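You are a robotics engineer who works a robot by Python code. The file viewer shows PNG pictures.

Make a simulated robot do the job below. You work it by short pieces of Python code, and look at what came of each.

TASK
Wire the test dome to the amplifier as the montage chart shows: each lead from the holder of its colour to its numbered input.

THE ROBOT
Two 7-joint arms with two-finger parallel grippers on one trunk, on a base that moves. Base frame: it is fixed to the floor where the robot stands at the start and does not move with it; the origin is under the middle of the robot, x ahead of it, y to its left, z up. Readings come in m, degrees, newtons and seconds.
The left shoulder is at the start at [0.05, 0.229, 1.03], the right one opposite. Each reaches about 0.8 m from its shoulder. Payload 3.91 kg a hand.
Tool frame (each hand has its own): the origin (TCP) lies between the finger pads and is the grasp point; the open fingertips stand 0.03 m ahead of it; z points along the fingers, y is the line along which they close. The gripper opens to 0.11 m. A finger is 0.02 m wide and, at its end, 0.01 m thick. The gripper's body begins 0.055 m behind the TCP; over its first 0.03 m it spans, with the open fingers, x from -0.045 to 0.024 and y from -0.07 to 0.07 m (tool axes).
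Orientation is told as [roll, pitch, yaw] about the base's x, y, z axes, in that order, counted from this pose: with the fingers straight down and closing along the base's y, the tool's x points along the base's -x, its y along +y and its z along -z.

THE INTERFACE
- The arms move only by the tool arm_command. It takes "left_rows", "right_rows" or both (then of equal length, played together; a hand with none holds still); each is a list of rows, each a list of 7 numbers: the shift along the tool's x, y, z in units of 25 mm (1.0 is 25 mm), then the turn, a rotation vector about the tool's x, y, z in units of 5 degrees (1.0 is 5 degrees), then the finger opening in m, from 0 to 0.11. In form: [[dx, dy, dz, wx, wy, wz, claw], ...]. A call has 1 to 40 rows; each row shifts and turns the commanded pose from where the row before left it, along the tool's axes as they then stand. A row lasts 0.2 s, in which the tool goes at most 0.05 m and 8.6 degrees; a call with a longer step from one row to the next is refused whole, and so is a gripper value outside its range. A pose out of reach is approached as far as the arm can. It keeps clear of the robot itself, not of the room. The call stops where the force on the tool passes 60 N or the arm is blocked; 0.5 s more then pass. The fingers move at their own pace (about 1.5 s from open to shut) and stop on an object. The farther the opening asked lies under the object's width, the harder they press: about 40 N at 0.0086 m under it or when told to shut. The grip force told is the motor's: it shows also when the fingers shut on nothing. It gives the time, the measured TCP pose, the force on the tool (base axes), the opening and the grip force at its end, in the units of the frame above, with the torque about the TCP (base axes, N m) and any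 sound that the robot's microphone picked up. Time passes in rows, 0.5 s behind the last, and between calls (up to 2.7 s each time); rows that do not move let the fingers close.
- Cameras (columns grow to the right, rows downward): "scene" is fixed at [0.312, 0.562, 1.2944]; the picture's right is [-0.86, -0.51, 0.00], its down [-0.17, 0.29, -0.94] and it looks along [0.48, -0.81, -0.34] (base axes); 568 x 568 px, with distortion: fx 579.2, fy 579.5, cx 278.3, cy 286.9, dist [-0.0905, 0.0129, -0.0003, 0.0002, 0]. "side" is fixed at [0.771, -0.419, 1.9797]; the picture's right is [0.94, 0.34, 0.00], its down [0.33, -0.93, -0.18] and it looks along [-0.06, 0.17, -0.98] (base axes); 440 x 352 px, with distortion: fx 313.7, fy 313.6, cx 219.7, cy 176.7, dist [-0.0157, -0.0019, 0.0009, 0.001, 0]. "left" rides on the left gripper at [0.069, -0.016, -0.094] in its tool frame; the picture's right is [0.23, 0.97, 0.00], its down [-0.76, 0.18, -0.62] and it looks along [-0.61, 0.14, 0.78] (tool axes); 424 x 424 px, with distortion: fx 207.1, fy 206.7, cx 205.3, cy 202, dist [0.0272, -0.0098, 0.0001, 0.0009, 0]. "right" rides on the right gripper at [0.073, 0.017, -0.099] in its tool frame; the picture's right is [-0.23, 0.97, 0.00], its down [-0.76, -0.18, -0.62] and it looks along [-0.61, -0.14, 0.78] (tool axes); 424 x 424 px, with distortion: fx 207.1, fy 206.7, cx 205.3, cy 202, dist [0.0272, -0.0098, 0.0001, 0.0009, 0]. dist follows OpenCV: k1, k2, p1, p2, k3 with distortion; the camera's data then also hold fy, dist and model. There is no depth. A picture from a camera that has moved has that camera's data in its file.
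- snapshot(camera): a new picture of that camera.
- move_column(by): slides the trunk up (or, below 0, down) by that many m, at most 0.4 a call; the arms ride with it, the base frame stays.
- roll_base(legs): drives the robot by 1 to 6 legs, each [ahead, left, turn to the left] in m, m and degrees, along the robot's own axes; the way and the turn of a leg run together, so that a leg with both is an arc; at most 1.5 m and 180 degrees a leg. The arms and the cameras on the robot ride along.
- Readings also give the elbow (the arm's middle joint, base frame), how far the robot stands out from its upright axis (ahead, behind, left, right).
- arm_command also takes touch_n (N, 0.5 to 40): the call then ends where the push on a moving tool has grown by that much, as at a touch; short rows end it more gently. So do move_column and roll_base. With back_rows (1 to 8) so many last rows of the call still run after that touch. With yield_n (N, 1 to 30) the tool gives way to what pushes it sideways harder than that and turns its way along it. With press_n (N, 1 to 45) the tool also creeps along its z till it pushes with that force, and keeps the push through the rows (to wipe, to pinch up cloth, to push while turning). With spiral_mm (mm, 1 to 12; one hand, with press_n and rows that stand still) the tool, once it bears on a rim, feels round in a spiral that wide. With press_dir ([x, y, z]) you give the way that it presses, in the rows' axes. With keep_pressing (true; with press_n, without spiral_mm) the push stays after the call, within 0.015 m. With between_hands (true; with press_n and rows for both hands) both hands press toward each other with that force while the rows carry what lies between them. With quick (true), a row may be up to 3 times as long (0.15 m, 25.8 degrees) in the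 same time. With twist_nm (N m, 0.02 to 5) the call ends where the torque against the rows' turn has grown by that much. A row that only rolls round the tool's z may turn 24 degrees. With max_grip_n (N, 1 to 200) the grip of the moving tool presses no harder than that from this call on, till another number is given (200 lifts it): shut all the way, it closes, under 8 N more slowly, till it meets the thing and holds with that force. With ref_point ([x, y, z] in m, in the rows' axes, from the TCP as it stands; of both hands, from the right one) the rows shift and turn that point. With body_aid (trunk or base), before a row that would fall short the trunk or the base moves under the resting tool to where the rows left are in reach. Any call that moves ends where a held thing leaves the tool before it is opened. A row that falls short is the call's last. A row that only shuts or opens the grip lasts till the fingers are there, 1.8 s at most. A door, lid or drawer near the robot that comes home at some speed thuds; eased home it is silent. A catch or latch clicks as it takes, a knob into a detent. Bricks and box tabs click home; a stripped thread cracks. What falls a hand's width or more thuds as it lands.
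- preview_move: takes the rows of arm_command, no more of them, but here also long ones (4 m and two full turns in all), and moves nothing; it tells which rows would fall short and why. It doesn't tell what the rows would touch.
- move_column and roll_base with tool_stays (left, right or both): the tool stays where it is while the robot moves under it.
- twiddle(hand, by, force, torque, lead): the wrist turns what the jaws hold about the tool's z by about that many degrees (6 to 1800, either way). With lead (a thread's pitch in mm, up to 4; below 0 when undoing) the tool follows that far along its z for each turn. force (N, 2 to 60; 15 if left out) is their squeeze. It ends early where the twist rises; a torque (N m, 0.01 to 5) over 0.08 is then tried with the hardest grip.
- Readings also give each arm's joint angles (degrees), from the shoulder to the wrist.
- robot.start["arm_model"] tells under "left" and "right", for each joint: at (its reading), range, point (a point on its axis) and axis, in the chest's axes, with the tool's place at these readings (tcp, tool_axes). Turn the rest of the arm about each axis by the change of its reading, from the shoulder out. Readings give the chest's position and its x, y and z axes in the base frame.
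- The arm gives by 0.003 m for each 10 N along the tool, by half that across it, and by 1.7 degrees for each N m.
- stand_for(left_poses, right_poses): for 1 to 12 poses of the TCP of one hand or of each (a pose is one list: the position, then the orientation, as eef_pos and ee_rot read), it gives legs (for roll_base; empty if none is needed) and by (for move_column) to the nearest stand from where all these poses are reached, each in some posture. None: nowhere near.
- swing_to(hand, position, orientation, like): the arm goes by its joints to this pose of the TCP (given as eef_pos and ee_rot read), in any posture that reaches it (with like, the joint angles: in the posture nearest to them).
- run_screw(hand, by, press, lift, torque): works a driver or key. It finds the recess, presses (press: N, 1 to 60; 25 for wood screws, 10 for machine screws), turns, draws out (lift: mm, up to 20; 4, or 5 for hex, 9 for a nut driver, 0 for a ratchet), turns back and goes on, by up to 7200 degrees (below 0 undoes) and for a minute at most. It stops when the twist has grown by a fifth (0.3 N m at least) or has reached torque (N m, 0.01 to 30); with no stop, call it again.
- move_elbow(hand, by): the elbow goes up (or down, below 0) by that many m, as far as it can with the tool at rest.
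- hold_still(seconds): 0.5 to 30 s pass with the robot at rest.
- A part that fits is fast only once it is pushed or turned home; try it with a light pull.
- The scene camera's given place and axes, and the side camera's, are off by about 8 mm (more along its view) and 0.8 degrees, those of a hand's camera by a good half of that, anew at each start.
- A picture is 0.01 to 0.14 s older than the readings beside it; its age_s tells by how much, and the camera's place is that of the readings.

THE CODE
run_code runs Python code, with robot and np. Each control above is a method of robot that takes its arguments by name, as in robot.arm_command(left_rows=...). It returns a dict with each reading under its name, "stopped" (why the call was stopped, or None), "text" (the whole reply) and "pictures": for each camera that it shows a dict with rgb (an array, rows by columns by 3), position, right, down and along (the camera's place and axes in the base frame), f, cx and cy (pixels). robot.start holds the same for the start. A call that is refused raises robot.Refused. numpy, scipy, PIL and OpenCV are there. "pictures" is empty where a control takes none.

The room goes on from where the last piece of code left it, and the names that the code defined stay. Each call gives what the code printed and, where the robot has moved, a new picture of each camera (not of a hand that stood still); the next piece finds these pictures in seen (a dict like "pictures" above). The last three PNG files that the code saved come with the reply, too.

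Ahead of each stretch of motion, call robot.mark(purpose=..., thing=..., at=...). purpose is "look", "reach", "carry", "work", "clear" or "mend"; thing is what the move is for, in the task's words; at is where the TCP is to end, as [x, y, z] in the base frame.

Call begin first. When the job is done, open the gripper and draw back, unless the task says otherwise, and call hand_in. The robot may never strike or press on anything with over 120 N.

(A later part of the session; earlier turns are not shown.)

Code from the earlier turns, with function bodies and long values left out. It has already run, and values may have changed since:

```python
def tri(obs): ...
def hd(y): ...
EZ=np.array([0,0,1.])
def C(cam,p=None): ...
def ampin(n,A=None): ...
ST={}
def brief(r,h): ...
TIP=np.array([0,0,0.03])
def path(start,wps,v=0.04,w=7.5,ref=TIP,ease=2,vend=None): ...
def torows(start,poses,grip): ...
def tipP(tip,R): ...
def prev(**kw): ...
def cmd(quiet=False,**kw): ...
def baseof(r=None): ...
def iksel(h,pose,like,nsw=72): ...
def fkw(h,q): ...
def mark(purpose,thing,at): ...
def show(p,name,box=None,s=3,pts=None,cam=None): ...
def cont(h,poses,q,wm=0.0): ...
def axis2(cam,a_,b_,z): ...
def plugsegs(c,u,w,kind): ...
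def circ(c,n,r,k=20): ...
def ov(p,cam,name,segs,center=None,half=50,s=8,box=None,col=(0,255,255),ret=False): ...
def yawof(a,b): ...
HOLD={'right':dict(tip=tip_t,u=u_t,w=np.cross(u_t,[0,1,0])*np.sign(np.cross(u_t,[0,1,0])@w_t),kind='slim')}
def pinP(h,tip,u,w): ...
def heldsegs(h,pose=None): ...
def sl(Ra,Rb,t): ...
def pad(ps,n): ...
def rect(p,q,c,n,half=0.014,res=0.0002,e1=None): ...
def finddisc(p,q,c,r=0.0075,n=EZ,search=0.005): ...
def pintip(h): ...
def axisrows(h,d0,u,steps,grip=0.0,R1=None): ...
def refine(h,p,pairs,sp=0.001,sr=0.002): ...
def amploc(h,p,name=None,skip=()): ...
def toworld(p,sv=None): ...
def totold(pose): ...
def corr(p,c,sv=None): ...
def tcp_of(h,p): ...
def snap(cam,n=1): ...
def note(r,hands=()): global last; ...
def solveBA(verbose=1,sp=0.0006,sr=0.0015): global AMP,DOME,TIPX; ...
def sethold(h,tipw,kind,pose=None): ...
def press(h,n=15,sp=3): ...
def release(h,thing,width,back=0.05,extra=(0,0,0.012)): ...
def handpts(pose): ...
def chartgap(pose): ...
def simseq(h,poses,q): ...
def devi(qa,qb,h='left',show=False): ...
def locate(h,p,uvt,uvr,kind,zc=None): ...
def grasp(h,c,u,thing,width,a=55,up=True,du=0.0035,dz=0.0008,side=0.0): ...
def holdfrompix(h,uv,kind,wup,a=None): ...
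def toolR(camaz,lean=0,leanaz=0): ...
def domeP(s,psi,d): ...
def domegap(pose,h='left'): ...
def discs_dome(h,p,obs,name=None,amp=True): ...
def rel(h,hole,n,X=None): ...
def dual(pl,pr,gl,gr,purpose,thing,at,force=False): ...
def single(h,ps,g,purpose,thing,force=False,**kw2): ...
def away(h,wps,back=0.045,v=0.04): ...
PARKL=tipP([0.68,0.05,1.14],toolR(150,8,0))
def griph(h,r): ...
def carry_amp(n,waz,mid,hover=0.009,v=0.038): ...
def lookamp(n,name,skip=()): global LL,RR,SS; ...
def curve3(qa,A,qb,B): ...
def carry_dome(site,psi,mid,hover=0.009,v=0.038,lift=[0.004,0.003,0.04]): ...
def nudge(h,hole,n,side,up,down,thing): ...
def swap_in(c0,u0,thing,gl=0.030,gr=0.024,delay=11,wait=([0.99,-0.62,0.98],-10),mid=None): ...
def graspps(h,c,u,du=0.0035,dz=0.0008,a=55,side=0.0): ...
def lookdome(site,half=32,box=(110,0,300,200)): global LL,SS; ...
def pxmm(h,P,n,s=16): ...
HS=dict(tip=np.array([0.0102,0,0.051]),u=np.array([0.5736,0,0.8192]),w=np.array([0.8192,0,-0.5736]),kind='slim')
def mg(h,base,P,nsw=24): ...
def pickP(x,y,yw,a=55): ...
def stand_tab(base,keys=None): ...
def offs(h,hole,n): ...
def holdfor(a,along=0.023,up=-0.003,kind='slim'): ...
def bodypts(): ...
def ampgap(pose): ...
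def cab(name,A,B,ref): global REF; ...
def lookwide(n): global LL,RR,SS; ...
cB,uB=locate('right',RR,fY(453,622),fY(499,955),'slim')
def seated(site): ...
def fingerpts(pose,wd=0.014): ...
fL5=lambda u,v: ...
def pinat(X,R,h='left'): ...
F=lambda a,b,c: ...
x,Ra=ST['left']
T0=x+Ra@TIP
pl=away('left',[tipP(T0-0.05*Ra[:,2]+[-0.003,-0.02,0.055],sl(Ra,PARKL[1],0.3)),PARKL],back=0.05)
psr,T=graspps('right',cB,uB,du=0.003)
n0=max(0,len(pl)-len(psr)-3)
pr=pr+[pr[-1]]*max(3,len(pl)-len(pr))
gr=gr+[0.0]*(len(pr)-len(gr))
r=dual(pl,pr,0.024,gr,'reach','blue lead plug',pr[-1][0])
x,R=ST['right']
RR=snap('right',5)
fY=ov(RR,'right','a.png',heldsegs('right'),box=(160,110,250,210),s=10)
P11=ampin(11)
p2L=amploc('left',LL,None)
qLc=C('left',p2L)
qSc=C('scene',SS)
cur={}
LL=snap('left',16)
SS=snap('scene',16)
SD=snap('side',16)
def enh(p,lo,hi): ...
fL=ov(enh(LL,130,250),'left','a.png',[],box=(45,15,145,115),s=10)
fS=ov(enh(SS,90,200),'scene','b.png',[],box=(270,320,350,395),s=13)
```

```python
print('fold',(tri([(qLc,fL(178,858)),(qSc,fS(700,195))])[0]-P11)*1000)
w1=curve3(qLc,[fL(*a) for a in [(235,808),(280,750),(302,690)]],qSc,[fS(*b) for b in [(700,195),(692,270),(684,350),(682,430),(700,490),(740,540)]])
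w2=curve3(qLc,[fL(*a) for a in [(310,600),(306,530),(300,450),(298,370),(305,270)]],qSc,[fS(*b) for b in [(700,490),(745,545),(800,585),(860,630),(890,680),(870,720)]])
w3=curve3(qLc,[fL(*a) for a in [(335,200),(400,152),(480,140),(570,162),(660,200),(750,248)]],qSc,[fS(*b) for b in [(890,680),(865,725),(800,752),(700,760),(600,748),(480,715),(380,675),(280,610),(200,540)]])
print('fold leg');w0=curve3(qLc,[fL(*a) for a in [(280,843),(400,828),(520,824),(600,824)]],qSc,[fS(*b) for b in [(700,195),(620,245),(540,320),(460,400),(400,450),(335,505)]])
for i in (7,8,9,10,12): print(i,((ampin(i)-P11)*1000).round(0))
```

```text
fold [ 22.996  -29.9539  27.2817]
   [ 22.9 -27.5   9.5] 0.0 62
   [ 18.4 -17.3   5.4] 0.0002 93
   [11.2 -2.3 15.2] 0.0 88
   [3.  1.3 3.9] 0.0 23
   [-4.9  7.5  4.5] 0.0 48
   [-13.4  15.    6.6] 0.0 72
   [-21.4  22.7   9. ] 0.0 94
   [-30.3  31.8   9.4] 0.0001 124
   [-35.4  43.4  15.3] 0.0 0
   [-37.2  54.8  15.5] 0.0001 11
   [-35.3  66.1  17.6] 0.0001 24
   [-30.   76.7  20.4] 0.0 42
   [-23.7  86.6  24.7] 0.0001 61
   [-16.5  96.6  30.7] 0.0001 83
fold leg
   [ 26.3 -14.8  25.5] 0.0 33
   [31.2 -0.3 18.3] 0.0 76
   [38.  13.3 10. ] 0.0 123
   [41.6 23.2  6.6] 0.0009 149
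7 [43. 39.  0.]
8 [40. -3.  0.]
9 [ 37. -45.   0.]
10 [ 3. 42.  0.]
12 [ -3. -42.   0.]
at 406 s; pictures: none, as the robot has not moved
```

```python
qR=np.array(r['right_joint angles'])
def plugpts(i): return np.array([ampin(i)+[a,b,z] for z in (0.003,0.012,0.024) for a in(-.0055,.0055) for b in(-.0055,.0055)]+[ampin(i)+[0,0,z] for z in(0.03,0.036)])
def fingerbox(pose,wd,X):
    x,R=pose;Q=(X-x)@R;out=[]
    for (x0,x1,y1,z0,z1) in [(-0.01,0.01,wd/2+0.010,0.008,0.03),(-0.011,0.011,wd/2+0.016,-0.055,0.008),(-0.045,0.024,0.06,-0.11,-0.055),(0.024,0.088,0.035,-0.125,-0.09)]:
        D=np.stack([np.maximum(x0-Q[:,0],Q[:,0]-x1),np.abs(Q[:,1])-y1,np.maximum(z0-Q[:,2],Q[:,2]-z1)],1)
        out.append((np.linalg.norm(np.clip(D,0,None),axis=1)+np.minimum(D.max(1),0)).min())
    return min(out)
for a in (-120,-130,-135,-140,-145,-150,-160):
    st=pinP('right',P11+[-0.005,-0.005,0.001],-EZ,hd(a));en=pinP('right',P11+[0.010,0.011,0.001],-EZ,hd(a));se=pinP('right',P11+[0,0,-0.014],-EZ,hd(a))
    Pe=pinP('right',P11+[-0.005,-0.005,0.011],-EZ,hd(a));x,Ra=ST['right'];T0=x+Ra@TIP;Rb=Pe[1]
    wr=[tipP(T0+[-0.008,0.002,0.04],Ra)]+[tipP(p,sl(Ra,Rb,t)) for p,t in [([0.94,-0.54,0.99],0.22),([0.77,-0.37,1.05],0.6),([0.635,-0.17,1.03],0.94)]]+[pinP('right',P11+[-0.005,-0.005,0.06],-EZ,hd(a)),Pe]
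    ps=path(ST['right'],wr,v=0.038,w=7.5)
    print(a,len(ps),simseq('right',ps[::2]+[ps[-1],se],qR),[[round(fingerbox(P_,wd,plugpts(i))*1000) for i in (12,9,8)] for P_,wd in((st,0.011),(en,0.011),(se,0.019))])
```

```text
-120 25 (16, array([ 70.,  -7., -94., 104.,  41., -74.,  59.]), 20) [[4, 32, 24], [22, 26, 10], [1, 21, 15]]
-130 26 (12, array([ 64., -10., -92., 103.,  34., -84.,  66.]), 21) [[3, 34, 25], [19, 29, 11], [-1, 24, 16]]
-135 26 (10, array([ 63., -12., -92., 102.,  32., -87.,  70.]), 21) [[6, 34, 26], [18, 31, 11], [2, 25, 17]]
-140 26 (8, array([ 62., -14., -92., 101.,  30., -91.,  74.]), 21) [[8, 34, 27], [18, 34, 12], [2, 26, 18]]
-145 27 (6, array([ 61., -16., -92.,  99.,  29., -94.,  78.]), 20) [[9, 34, 28], [19, 36, 13], [0, 28, 20]]
-150 27 (4, array([ 60., -18., -92.,  97.,  27., -97.,  82.]), 21) [[10, 34, 29], [20, 38, 14], [1, 29, 21]]
-160 28 (0, array([  58.,  -22.,  -91.,   93.,   25., -103.,   89.]), 21) [[12, 34, 32], [22, 39, 16], [5, 30, 25]]
at 406 s; pictures: none, as the robot has not moved
```

```python
for a in (-60,-70,-80,-90,-95,-100,-110,-135,-140):
    st=pinP('right',P11+[-0.005,-0.005,0.001],-EZ,hd(a));en=pinP('right',P11+[0.010,0.011,0.001],-EZ,hd(a));se=pinP('right',P11+[0,0,-0.014],-EZ,hd(a))
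    Pe=pinP('right',P11+[-0.005,-0.005,0.011],-EZ,hd(a));x,Ra=ST['right'];T0=x+Ra@TIP;Rb=Pe[1]
    wr=[tipP(T0+[-0.008,0.002,0.04],Ra)]+[tipP(p,sl(Ra,Rb,t)) for p,t in [([0.94,-0.54,0.99],0.22),([0.77,-0.37,1.05],0.6),([0.635,-0.17,1.03],0.94)]]+[pinP('right',P11+[-0.005,-0.005,0.06],-EZ,hd(a)),Pe]
    ps=path(ST['right'],wr,v=0.038,w=7.5)
    print(a,len(ps),simseq('right',ps[::2]+[ps[-1],se],qR),[[round(fingerbox(P_,wd,plugpts(i))*1000) for i in (12,9,8)] for P_,wd in((st,0.011),(en,0.011),(se,0.011),(se,0.017))])
    if a in(-95,-135,-140):
        x,R=se;print(((plugpts(12)-x)@R*1000).round(0)[8:])
print([j['range'] for j in robot.start['arm_model']['right']['joints']] if 'joints' in robot.start['arm_model']['right'] else robot.start['arm_model']['right'].keys())
```

```text
-60 24 (20, array([ 75.,  -3., -91.,  86.,  92., -58., -32.]), 17) [[6, 24, 16], [19, 30, 1], [2, 17, 4], [-1, 17, 1]]
-70 24 (22, array([ 75.,  -1., -92.,  91.,  83., -54., -15.]), 16) [[8, 22, 20], [18, 29, 1], [2, 15, 8], [2, 15, 5]]
-80 24 (23, array([ 74.,  -0., -93.,  96.,  73., -54.,   2.]), 16) [[9, 20, 22], [20, 28, 6], [4, 13, 11], [4, 12, 8]]
-90 24 (23, array([ 74.,  -0., -94., 100.,  62., -56.,  19.]), 17) [[9, 20, 24], [22, 25, 9], [5, 13, 14], [5, 11, 11]]
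-95 24 (22, array([ 73.,  -1., -94., 101.,  58., -58.,  27.]), 18) [[9, 21, 24], [23, 25, 9], [5, 15, 15], [5, 12, 13]]
[[ 28.   5.  -8.]
 [ 19.   6.  -2.]
 [ 27.  -6.  -8.]
 [ 18.  -5.  -1.]
 [ 19.  -0. -10.]
 [ 16.  -0. -15.]]
-100 24 (21, array([ 73.,  -2., -94., 103.,  53., -61.,  35.]), 18) [[8, 23, 24], [23, 25, 10], [5, 16, 17], [5, 14, 14]]
-110 25 (19, array([ 75.,  -4., -97., 104.,  48., -64.,  51.]), 19) [[7, 27, 24], [23, 24, 10], [3, 21, 18], [3, 18, 16]]
-135 26 (10, array([ 63., -12., -92., 102.,  32., -87.,  70.]), 21) [[6, 34, 26], [18, 31, 11], [3, 29, 20], [3, 26, 18]]
[[ 21. -27.  -3.]
 [ 14. -19.   1.]
 [ 14. -35.   1.]
 [  8. -27.   6.]
 [ 11. -27.  -4.]
 [  7. -27.  -9.]]
-140 26 (8, array([ 62., -14., -92., 101.,  30., -91.,  74.]), 21) [[8, 34, 27], [18, 34, 12], [2, 30, 21], [2, 27, 19]]
[[ 19. -30.  -2.]
 [ 13. -22.   2.]
 [ 12. -37.   3.]
 [  6. -29.   7.]
 [  9. -30.  -2.]
 [  5. -30.  -7.]]
dict_keys(['at', 'range', 'point', 'axis', 'slides', 'tcp', 'tool_axes'])
at 406 s; pictures: none, as the robot has not moved
```

```python
az=-135
Pe=pinP('right',P11+[-0.005,-0.005,0.011],-EZ,hd(az));x,Ra=ST['right'];T0=x+Ra@TIP;Rb=Pe[1]
wr=[tipP(T0+[-0.008,0.002,0.04],Ra)]+[tipP(p,sl(Ra,Rb,t)) for p,t in [([0.94,-0.54,0.99],0.22),([0.77,-0.37,1.05],0.6),([0.64,-0.175,1.035],0.94)]]+[pinP('right',P11+[-0.002,-0.005,0.065],-EZ,hd(az)),Pe]
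ps=path(ST['right'],wr,v=0.038,w=7.5)
r=single('right',ps,0.0,'carry','blue lead plug to input 11')
p2,fR,fS,fL=lookamp(11,None)
fL=ov(LL,'left','c.png',heldsegs('right')[-2:]+circ(P11,EZ,0.008),box=(10,15,130,135),s=8)
```

```text
rows 26 chart 0.198
preview: every row is in reach
right t 411.6 stop None tcp [ 0.6039 -0.1489  0.9514] rot [ -0.4 -34.8  45.5] F [0.2, 0.6, -0.2] M [-0.02, 0.0, -0.01] w 0.0106 g 40.0 q [81.6, -13.2, -99.4, 105.0, 45.3, -79.7, 83.6]
    ["right joints allow a turn about the tool's z of: [130.0, -140.0]"]
discs [10] corr mm [ 0.3  0.1 -0. ] [-0.    0.01  0.  ] rms 0.01
side 1.8 up(w) 9.6 height 8.7, tilt 0.3
a.png box (130, 70, 290, 230) s 6
b.png box (283, 305, 373, 395) s 11
c.png box (0, 20, 200, 210) s 5
c.png box (10, 15, 130, 135) s 8
at 412 s; pictures: scene, right, side, a.png, b.png, c.png
```

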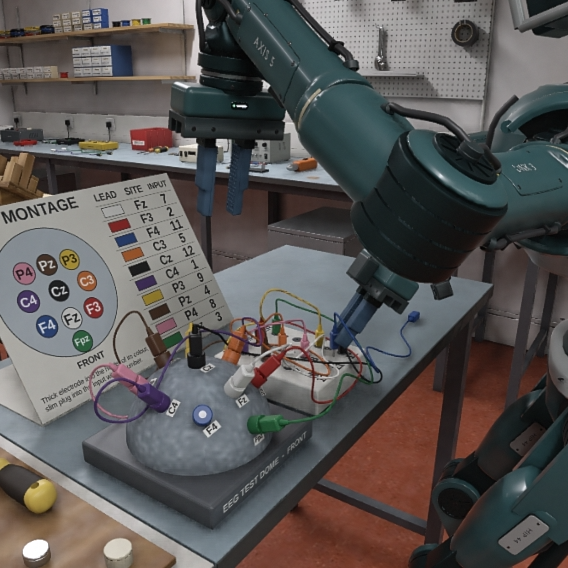

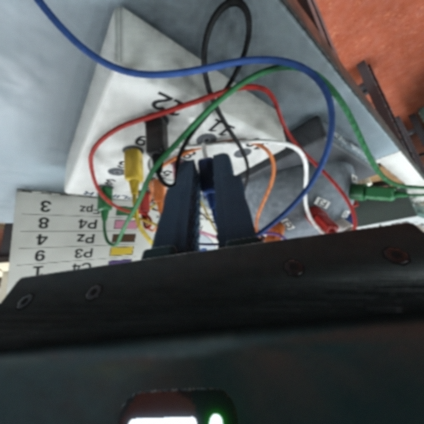

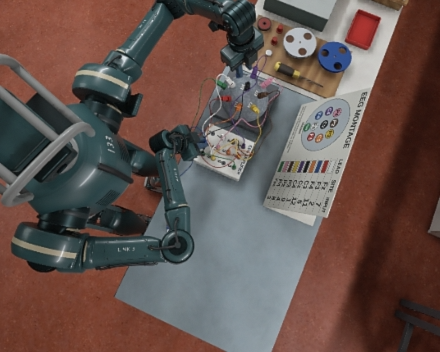

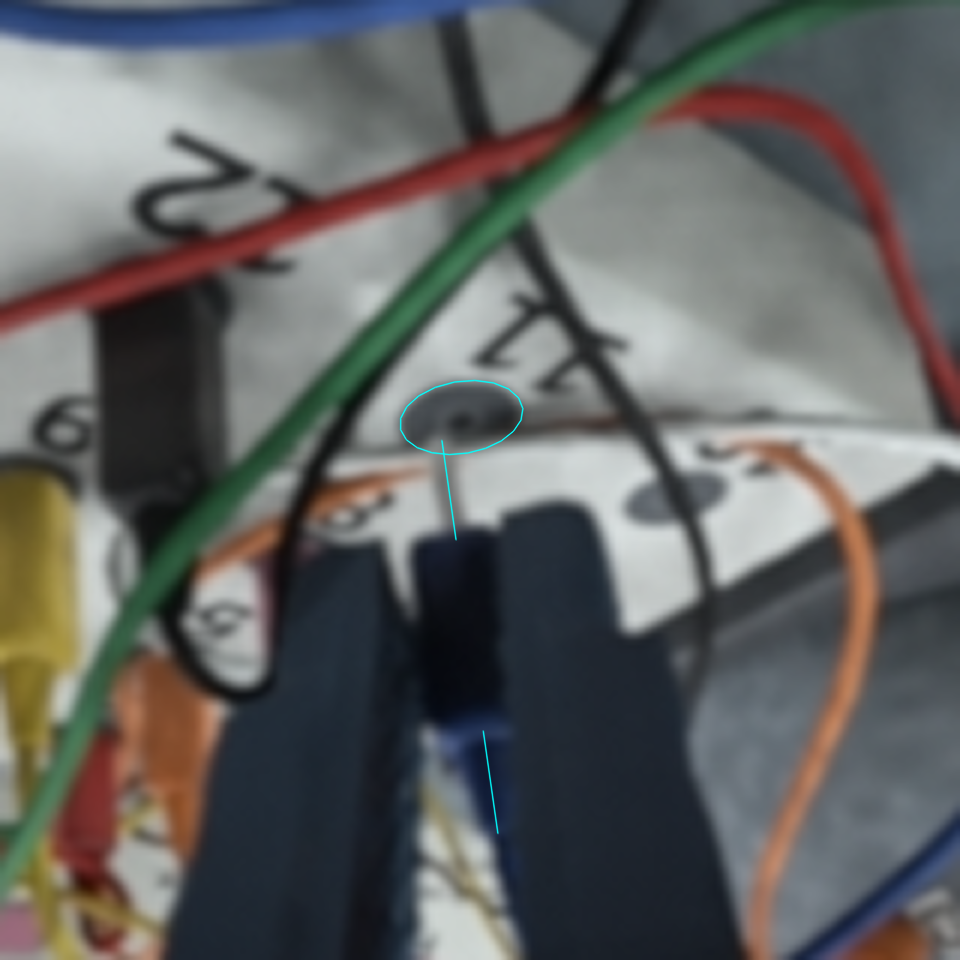

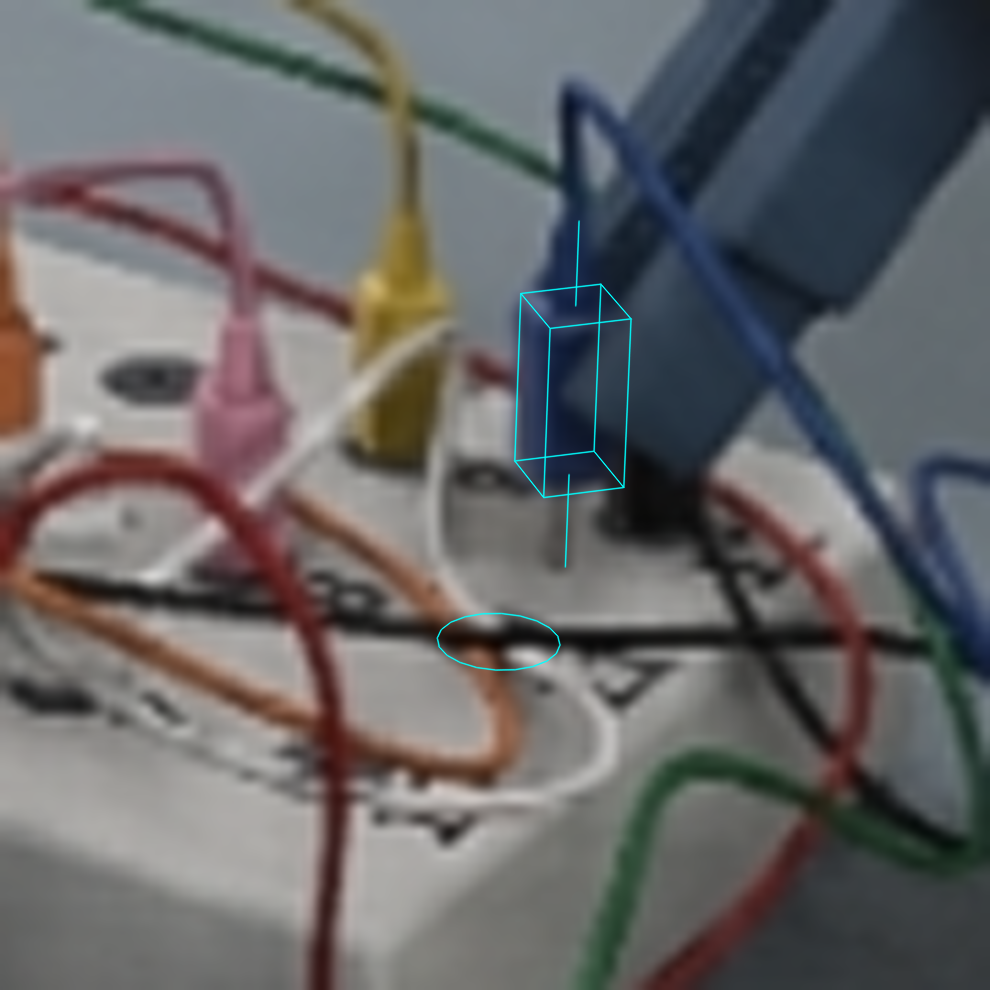

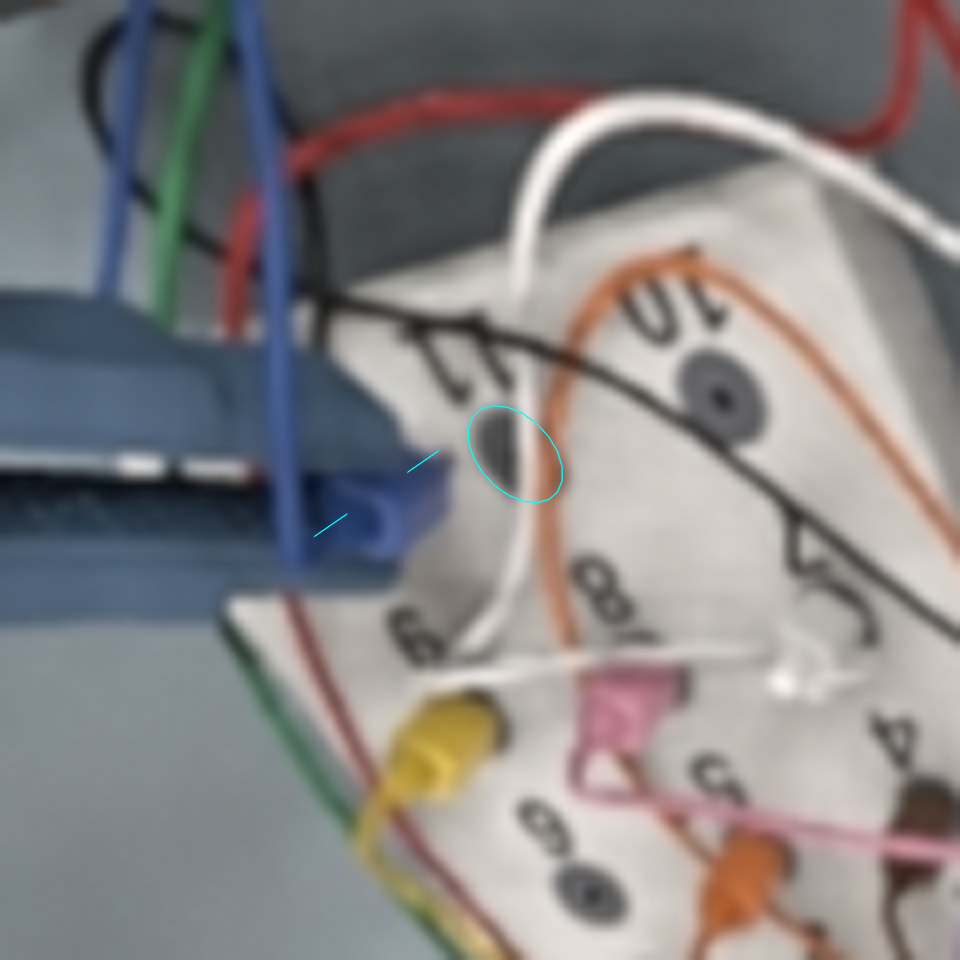

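```python
R=pinP('right',P11,-EZ,hd(az))[1];dA=hd(45);dS=hd(-45)
G=lambda a,s,z:P11+(a*dA+s*dS+z*EZ)/1000
pts=[(-8,0,5),(-6.5,2.5,1.6),(-3,3.5,0.8),(1,3.5,0.7),(5,3,0.7),(9,2,0.7),(13,1,0.7),(16,0,0.7)]
ps=[pinat(G(*p),R,'right') for p in pts]
mark('work','white and orange cables off input 11',ps[-1][0])
r=cmd(right_rows=torows(ST['right'],ps,0.0))
p2,fR,fS,fL=lookamp(11,None)
fL=ov(LL,'left','c.png',heldsegs('right')[-2:]+circ(P11,EZ,0.008),box=(10,15,130,135),s=8)
```

```text
right t 413.6 stop None tcp [ 0.6205 -0.1274  0.9443] rot [  0.3 -34.9  44.7] F [-0.4, 0.2, 0.2] M [0.0, -0.01, 0.01] w 0.0106 g 39.8 q [80.4, -15.1, -99.3, 98.3, 45.5, -76.6, 80.4]
    ["right joints allow a turn about the tool's z of: [130.0, -270.0]"]
no discs
side -1.8 up(w) -17.6 height 1.6, tilt 0.3
a.png box (130, 70, 290, 230) s 6
b.png box (283, 305, 373, 395) s 11
c.png box (0, 20, 200, 210) s 5
c.png box (10, 15, 130, 135) s 8
at 414 s; pictures: scene, right, side, a.png, b.png, c.png
```

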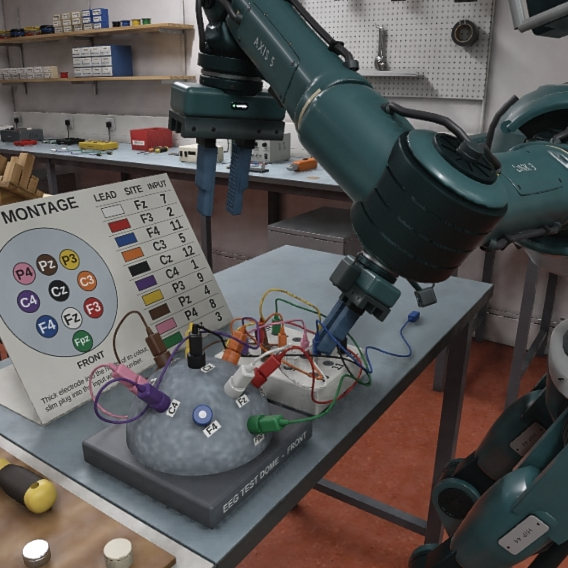

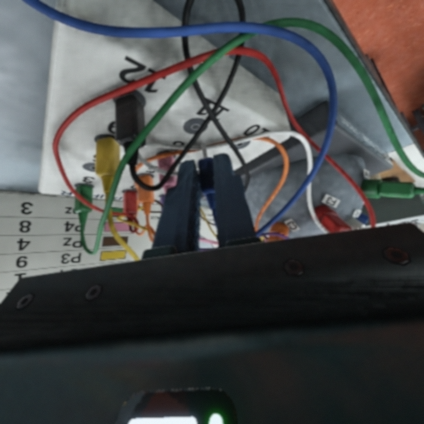

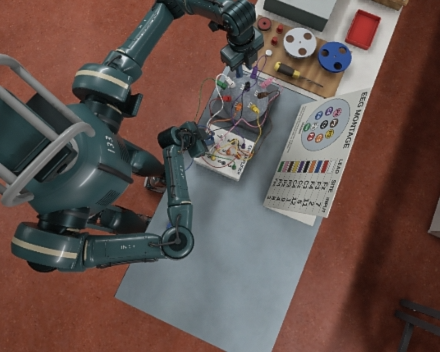

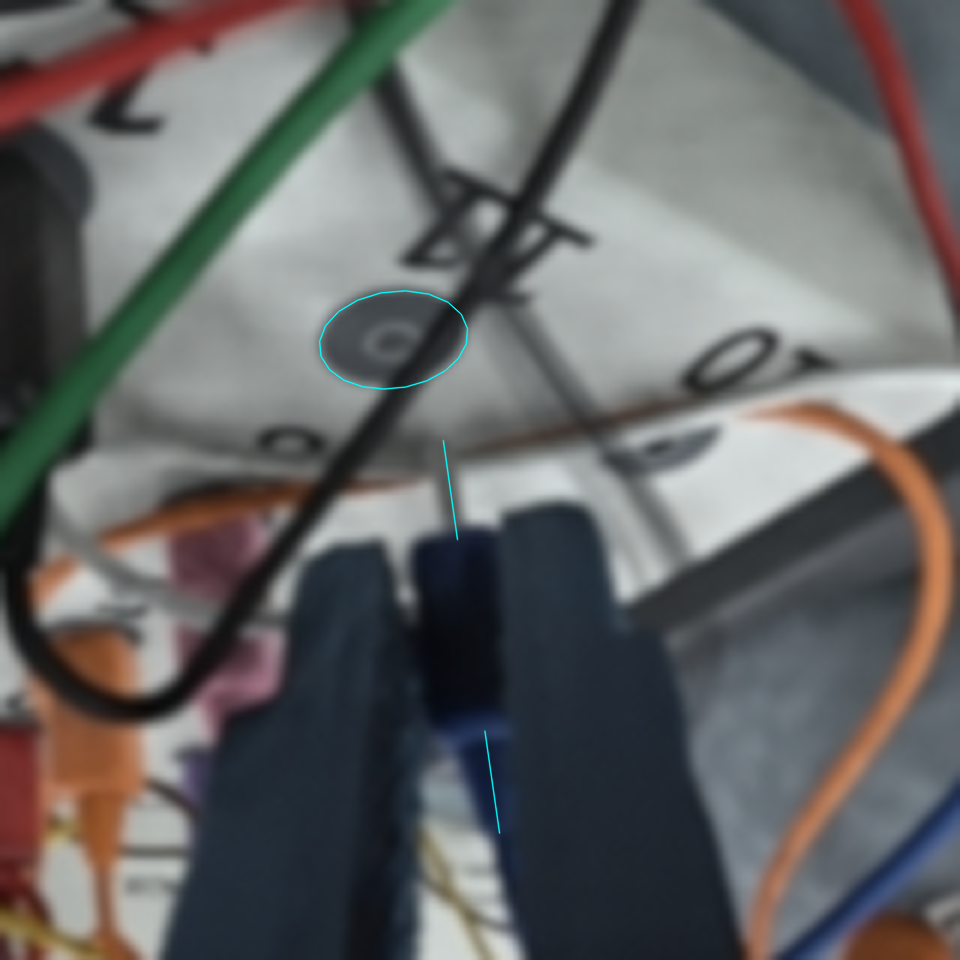

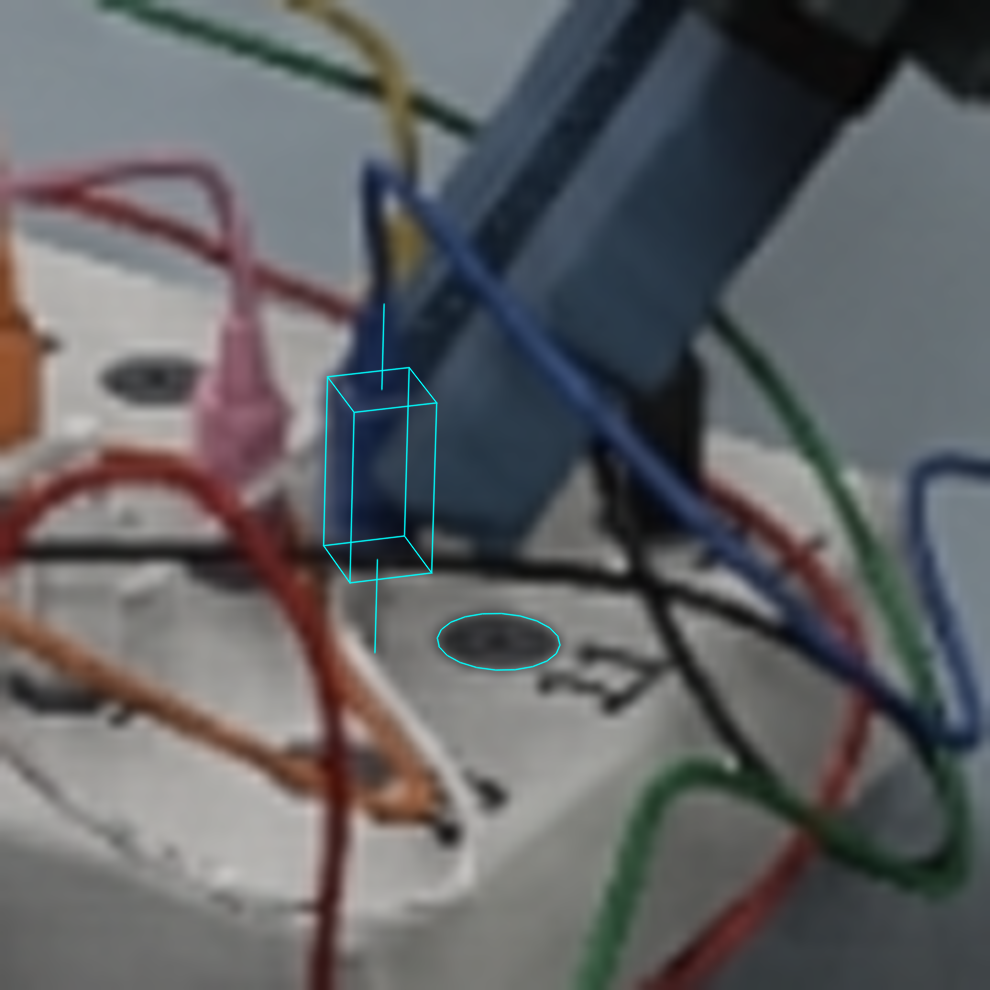

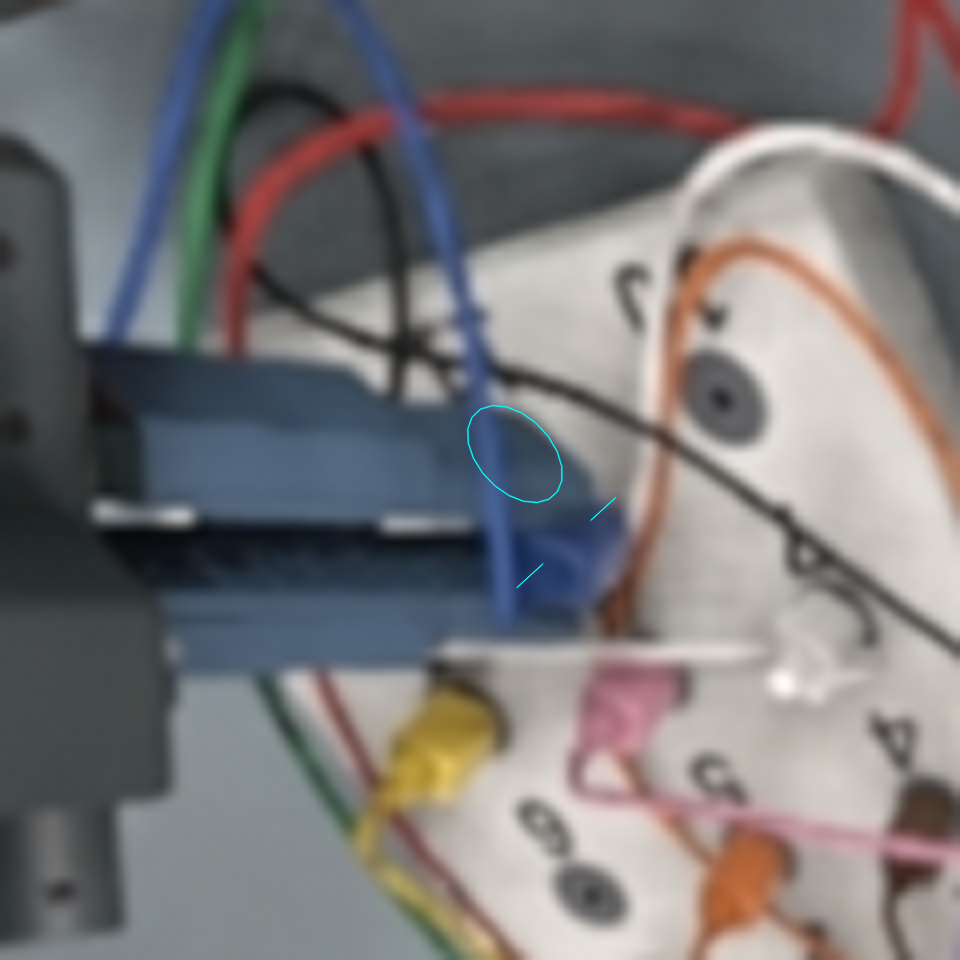

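```python
pts=[(15,0,1.8),(11,0,2.2),(7,0,2.6),(3.5,0,2.8),(1.0,0,2.8)]
ps=[pinat(G(*p),R,'right') for p in pts]
mark('carry','blue lead plug to input 11',ps[-1][0])
r=cmd(right_rows=torows(ST['right'],ps,0.0))
p2,fR,fS,fL=lookamp(11,None)
fL=ov(LL,'left','c.png',heldsegs('right')[-2:]+circ(P11,EZ,0.008),box=(30,25,120,115),s=11)
```

```text
right t 415.3 stop None tcp [ 0.6105 -0.1394  0.9449] rot [  0.1 -35.   45. ] F [0.4, 2.1, 1.5] M [0.01, 0.0, -0.01] w 0.0108 g 40.2 q [80.3, -13.9, -99.7, 102.1, 44.5, -78.3, 82.3]
    ["right joints allow a turn about the tool's z of: [130.0, -270.0]"]
no discs
side -0.3 up(w) -2.1 height 2.2, tilt 0.1
a.png box (130, 70, 290, 230) s 6
b.png box (283, 305, 373, 395) s 11
c.png box (0, 20, 200, 210) s 5
c.png box (30, 25, 120, 115) s 11
at 415 s; pictures: scene, right, side, a.png, b.png, c.png
```

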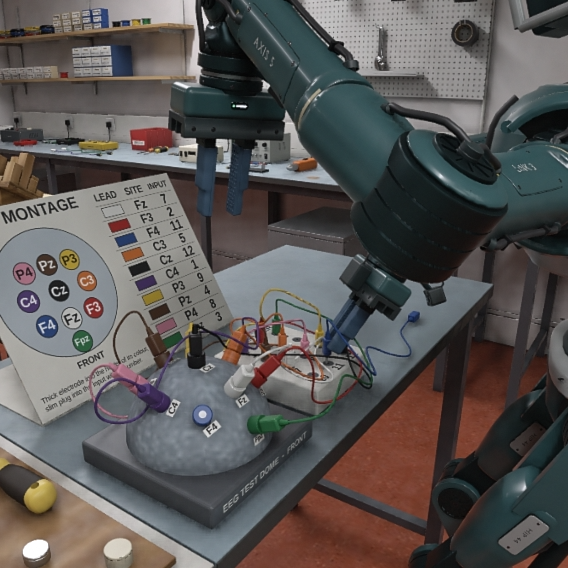

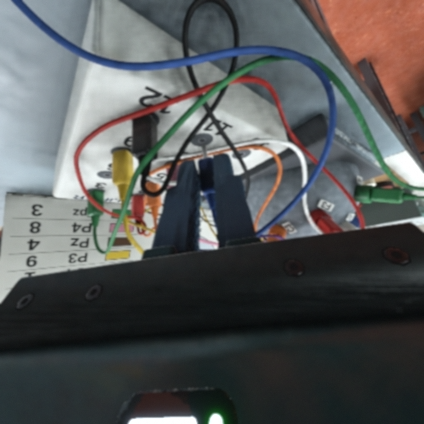

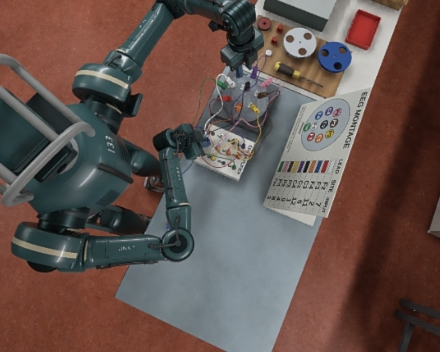

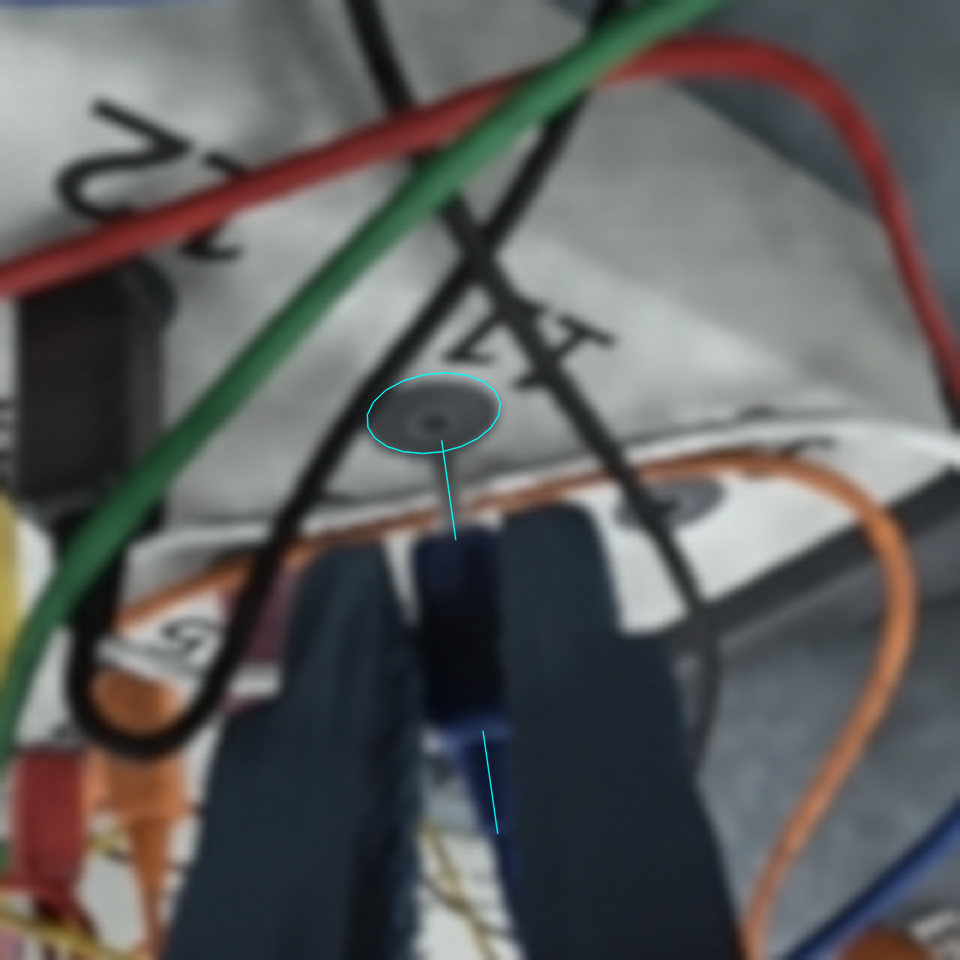

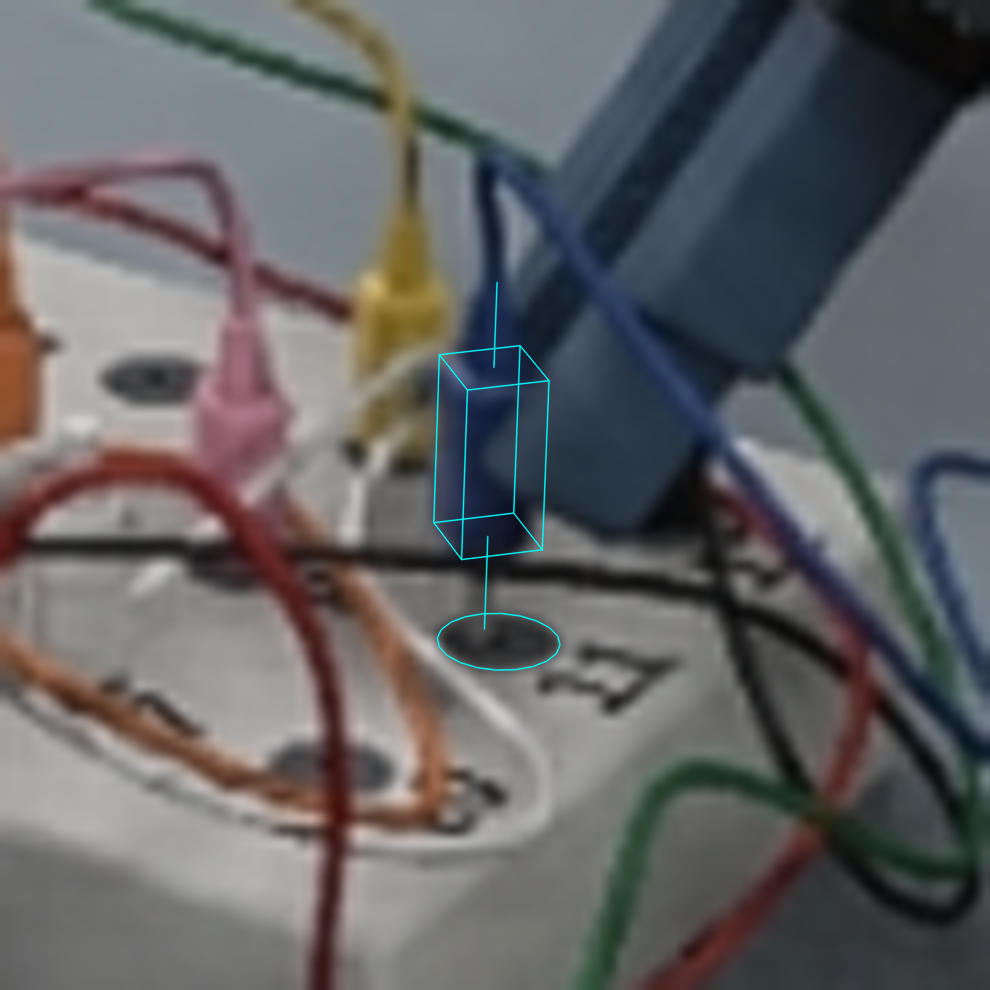

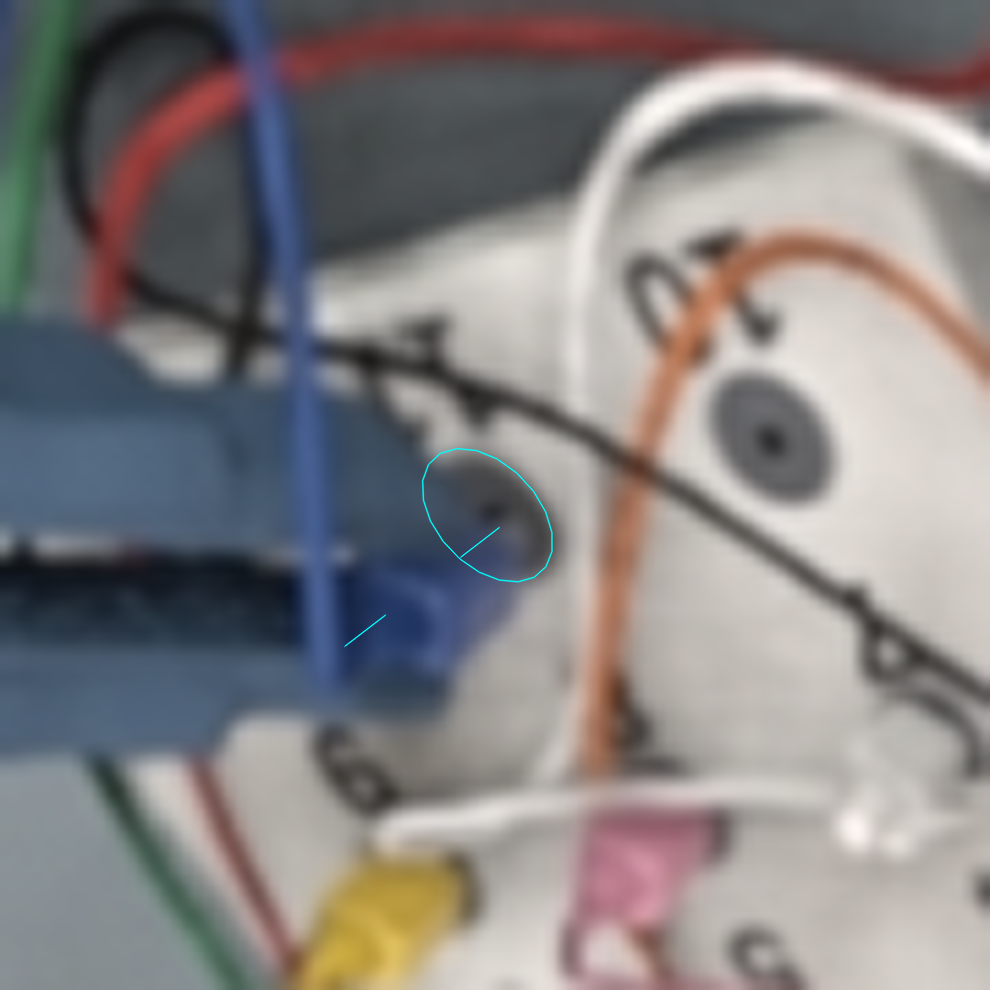

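```python
o=offs('right',P11,EZ);print(o)
r=nudge('right',P11,EZ,-o[0],-o[1]+0.2,0.2,'blue lead plug into input 11')
r=press('right',15,3);print(rel('right',P11,EZ))
RR=snap('right',3);show(RR,'a.png',(130,70,290,230),6)
SS=snap('scene',6);ov(SS,'scene','b.png',[],center=P11+[0,0,0.02],half=45,s=11)
fS=ov(SS,'scene','c.png',[],box=(390,295,440,345),s=20)
```

```text
(np.float64(-0.2595056760831592), np.float64(-2.1239416672007474), np.float64(2.19234242780586))
right t 416.0 stop None tcp [ 0.609  -0.1417  0.944 ] rot [  0.2 -34.9  44.8] F [-0.5, 2.3, 0.4] M [-0.01, 0.0, -0.02] w 0.0108 g 40.0 q [80.3, -13.8, -99.8, 102.5, 44.4, -78.5, 82.6]
    ["right joints allow a turn about the tool's z of: [130.0, -270.0]"]
side 0.4 up(w) 0.7 height 1.3, tilt 0.1
right t 420.1 stop stopped in row 2 (right hand): it sank and bears again, or is held from two sides; the commanded pose is now the measured one tcp [ 0.6061 -0.1421  0.9302] rot [ -0.8 -35.9  45.5] F [-1.4, 0.1, 0.8] M [-0.06, 0.09, 0.06] w 0.0108 g 40.1 q [78.7, -14.1, -102.0, 102.3, 41.2, -78.2, 83.8]
    ["right joints allow a turn about the tool's z of: [130.0, -270.0]", 'the right tool went since the first touch: [-0.0009, -0.0002, -0.0069]', 'heard: snap', 'stopped in row 2 (right hand): it sank and bears again, or is held from two sides; the commanded pose is now the measured one']
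side -0.8 up(w) 2.1 height -12.2, tilt 1.2
b.png box (283, 305, 373, 395) s 11
c.png box (390, 295, 440, 345) s 20
at 420 s; pictures: scene, right, side, a.png, b.png, c.png
```

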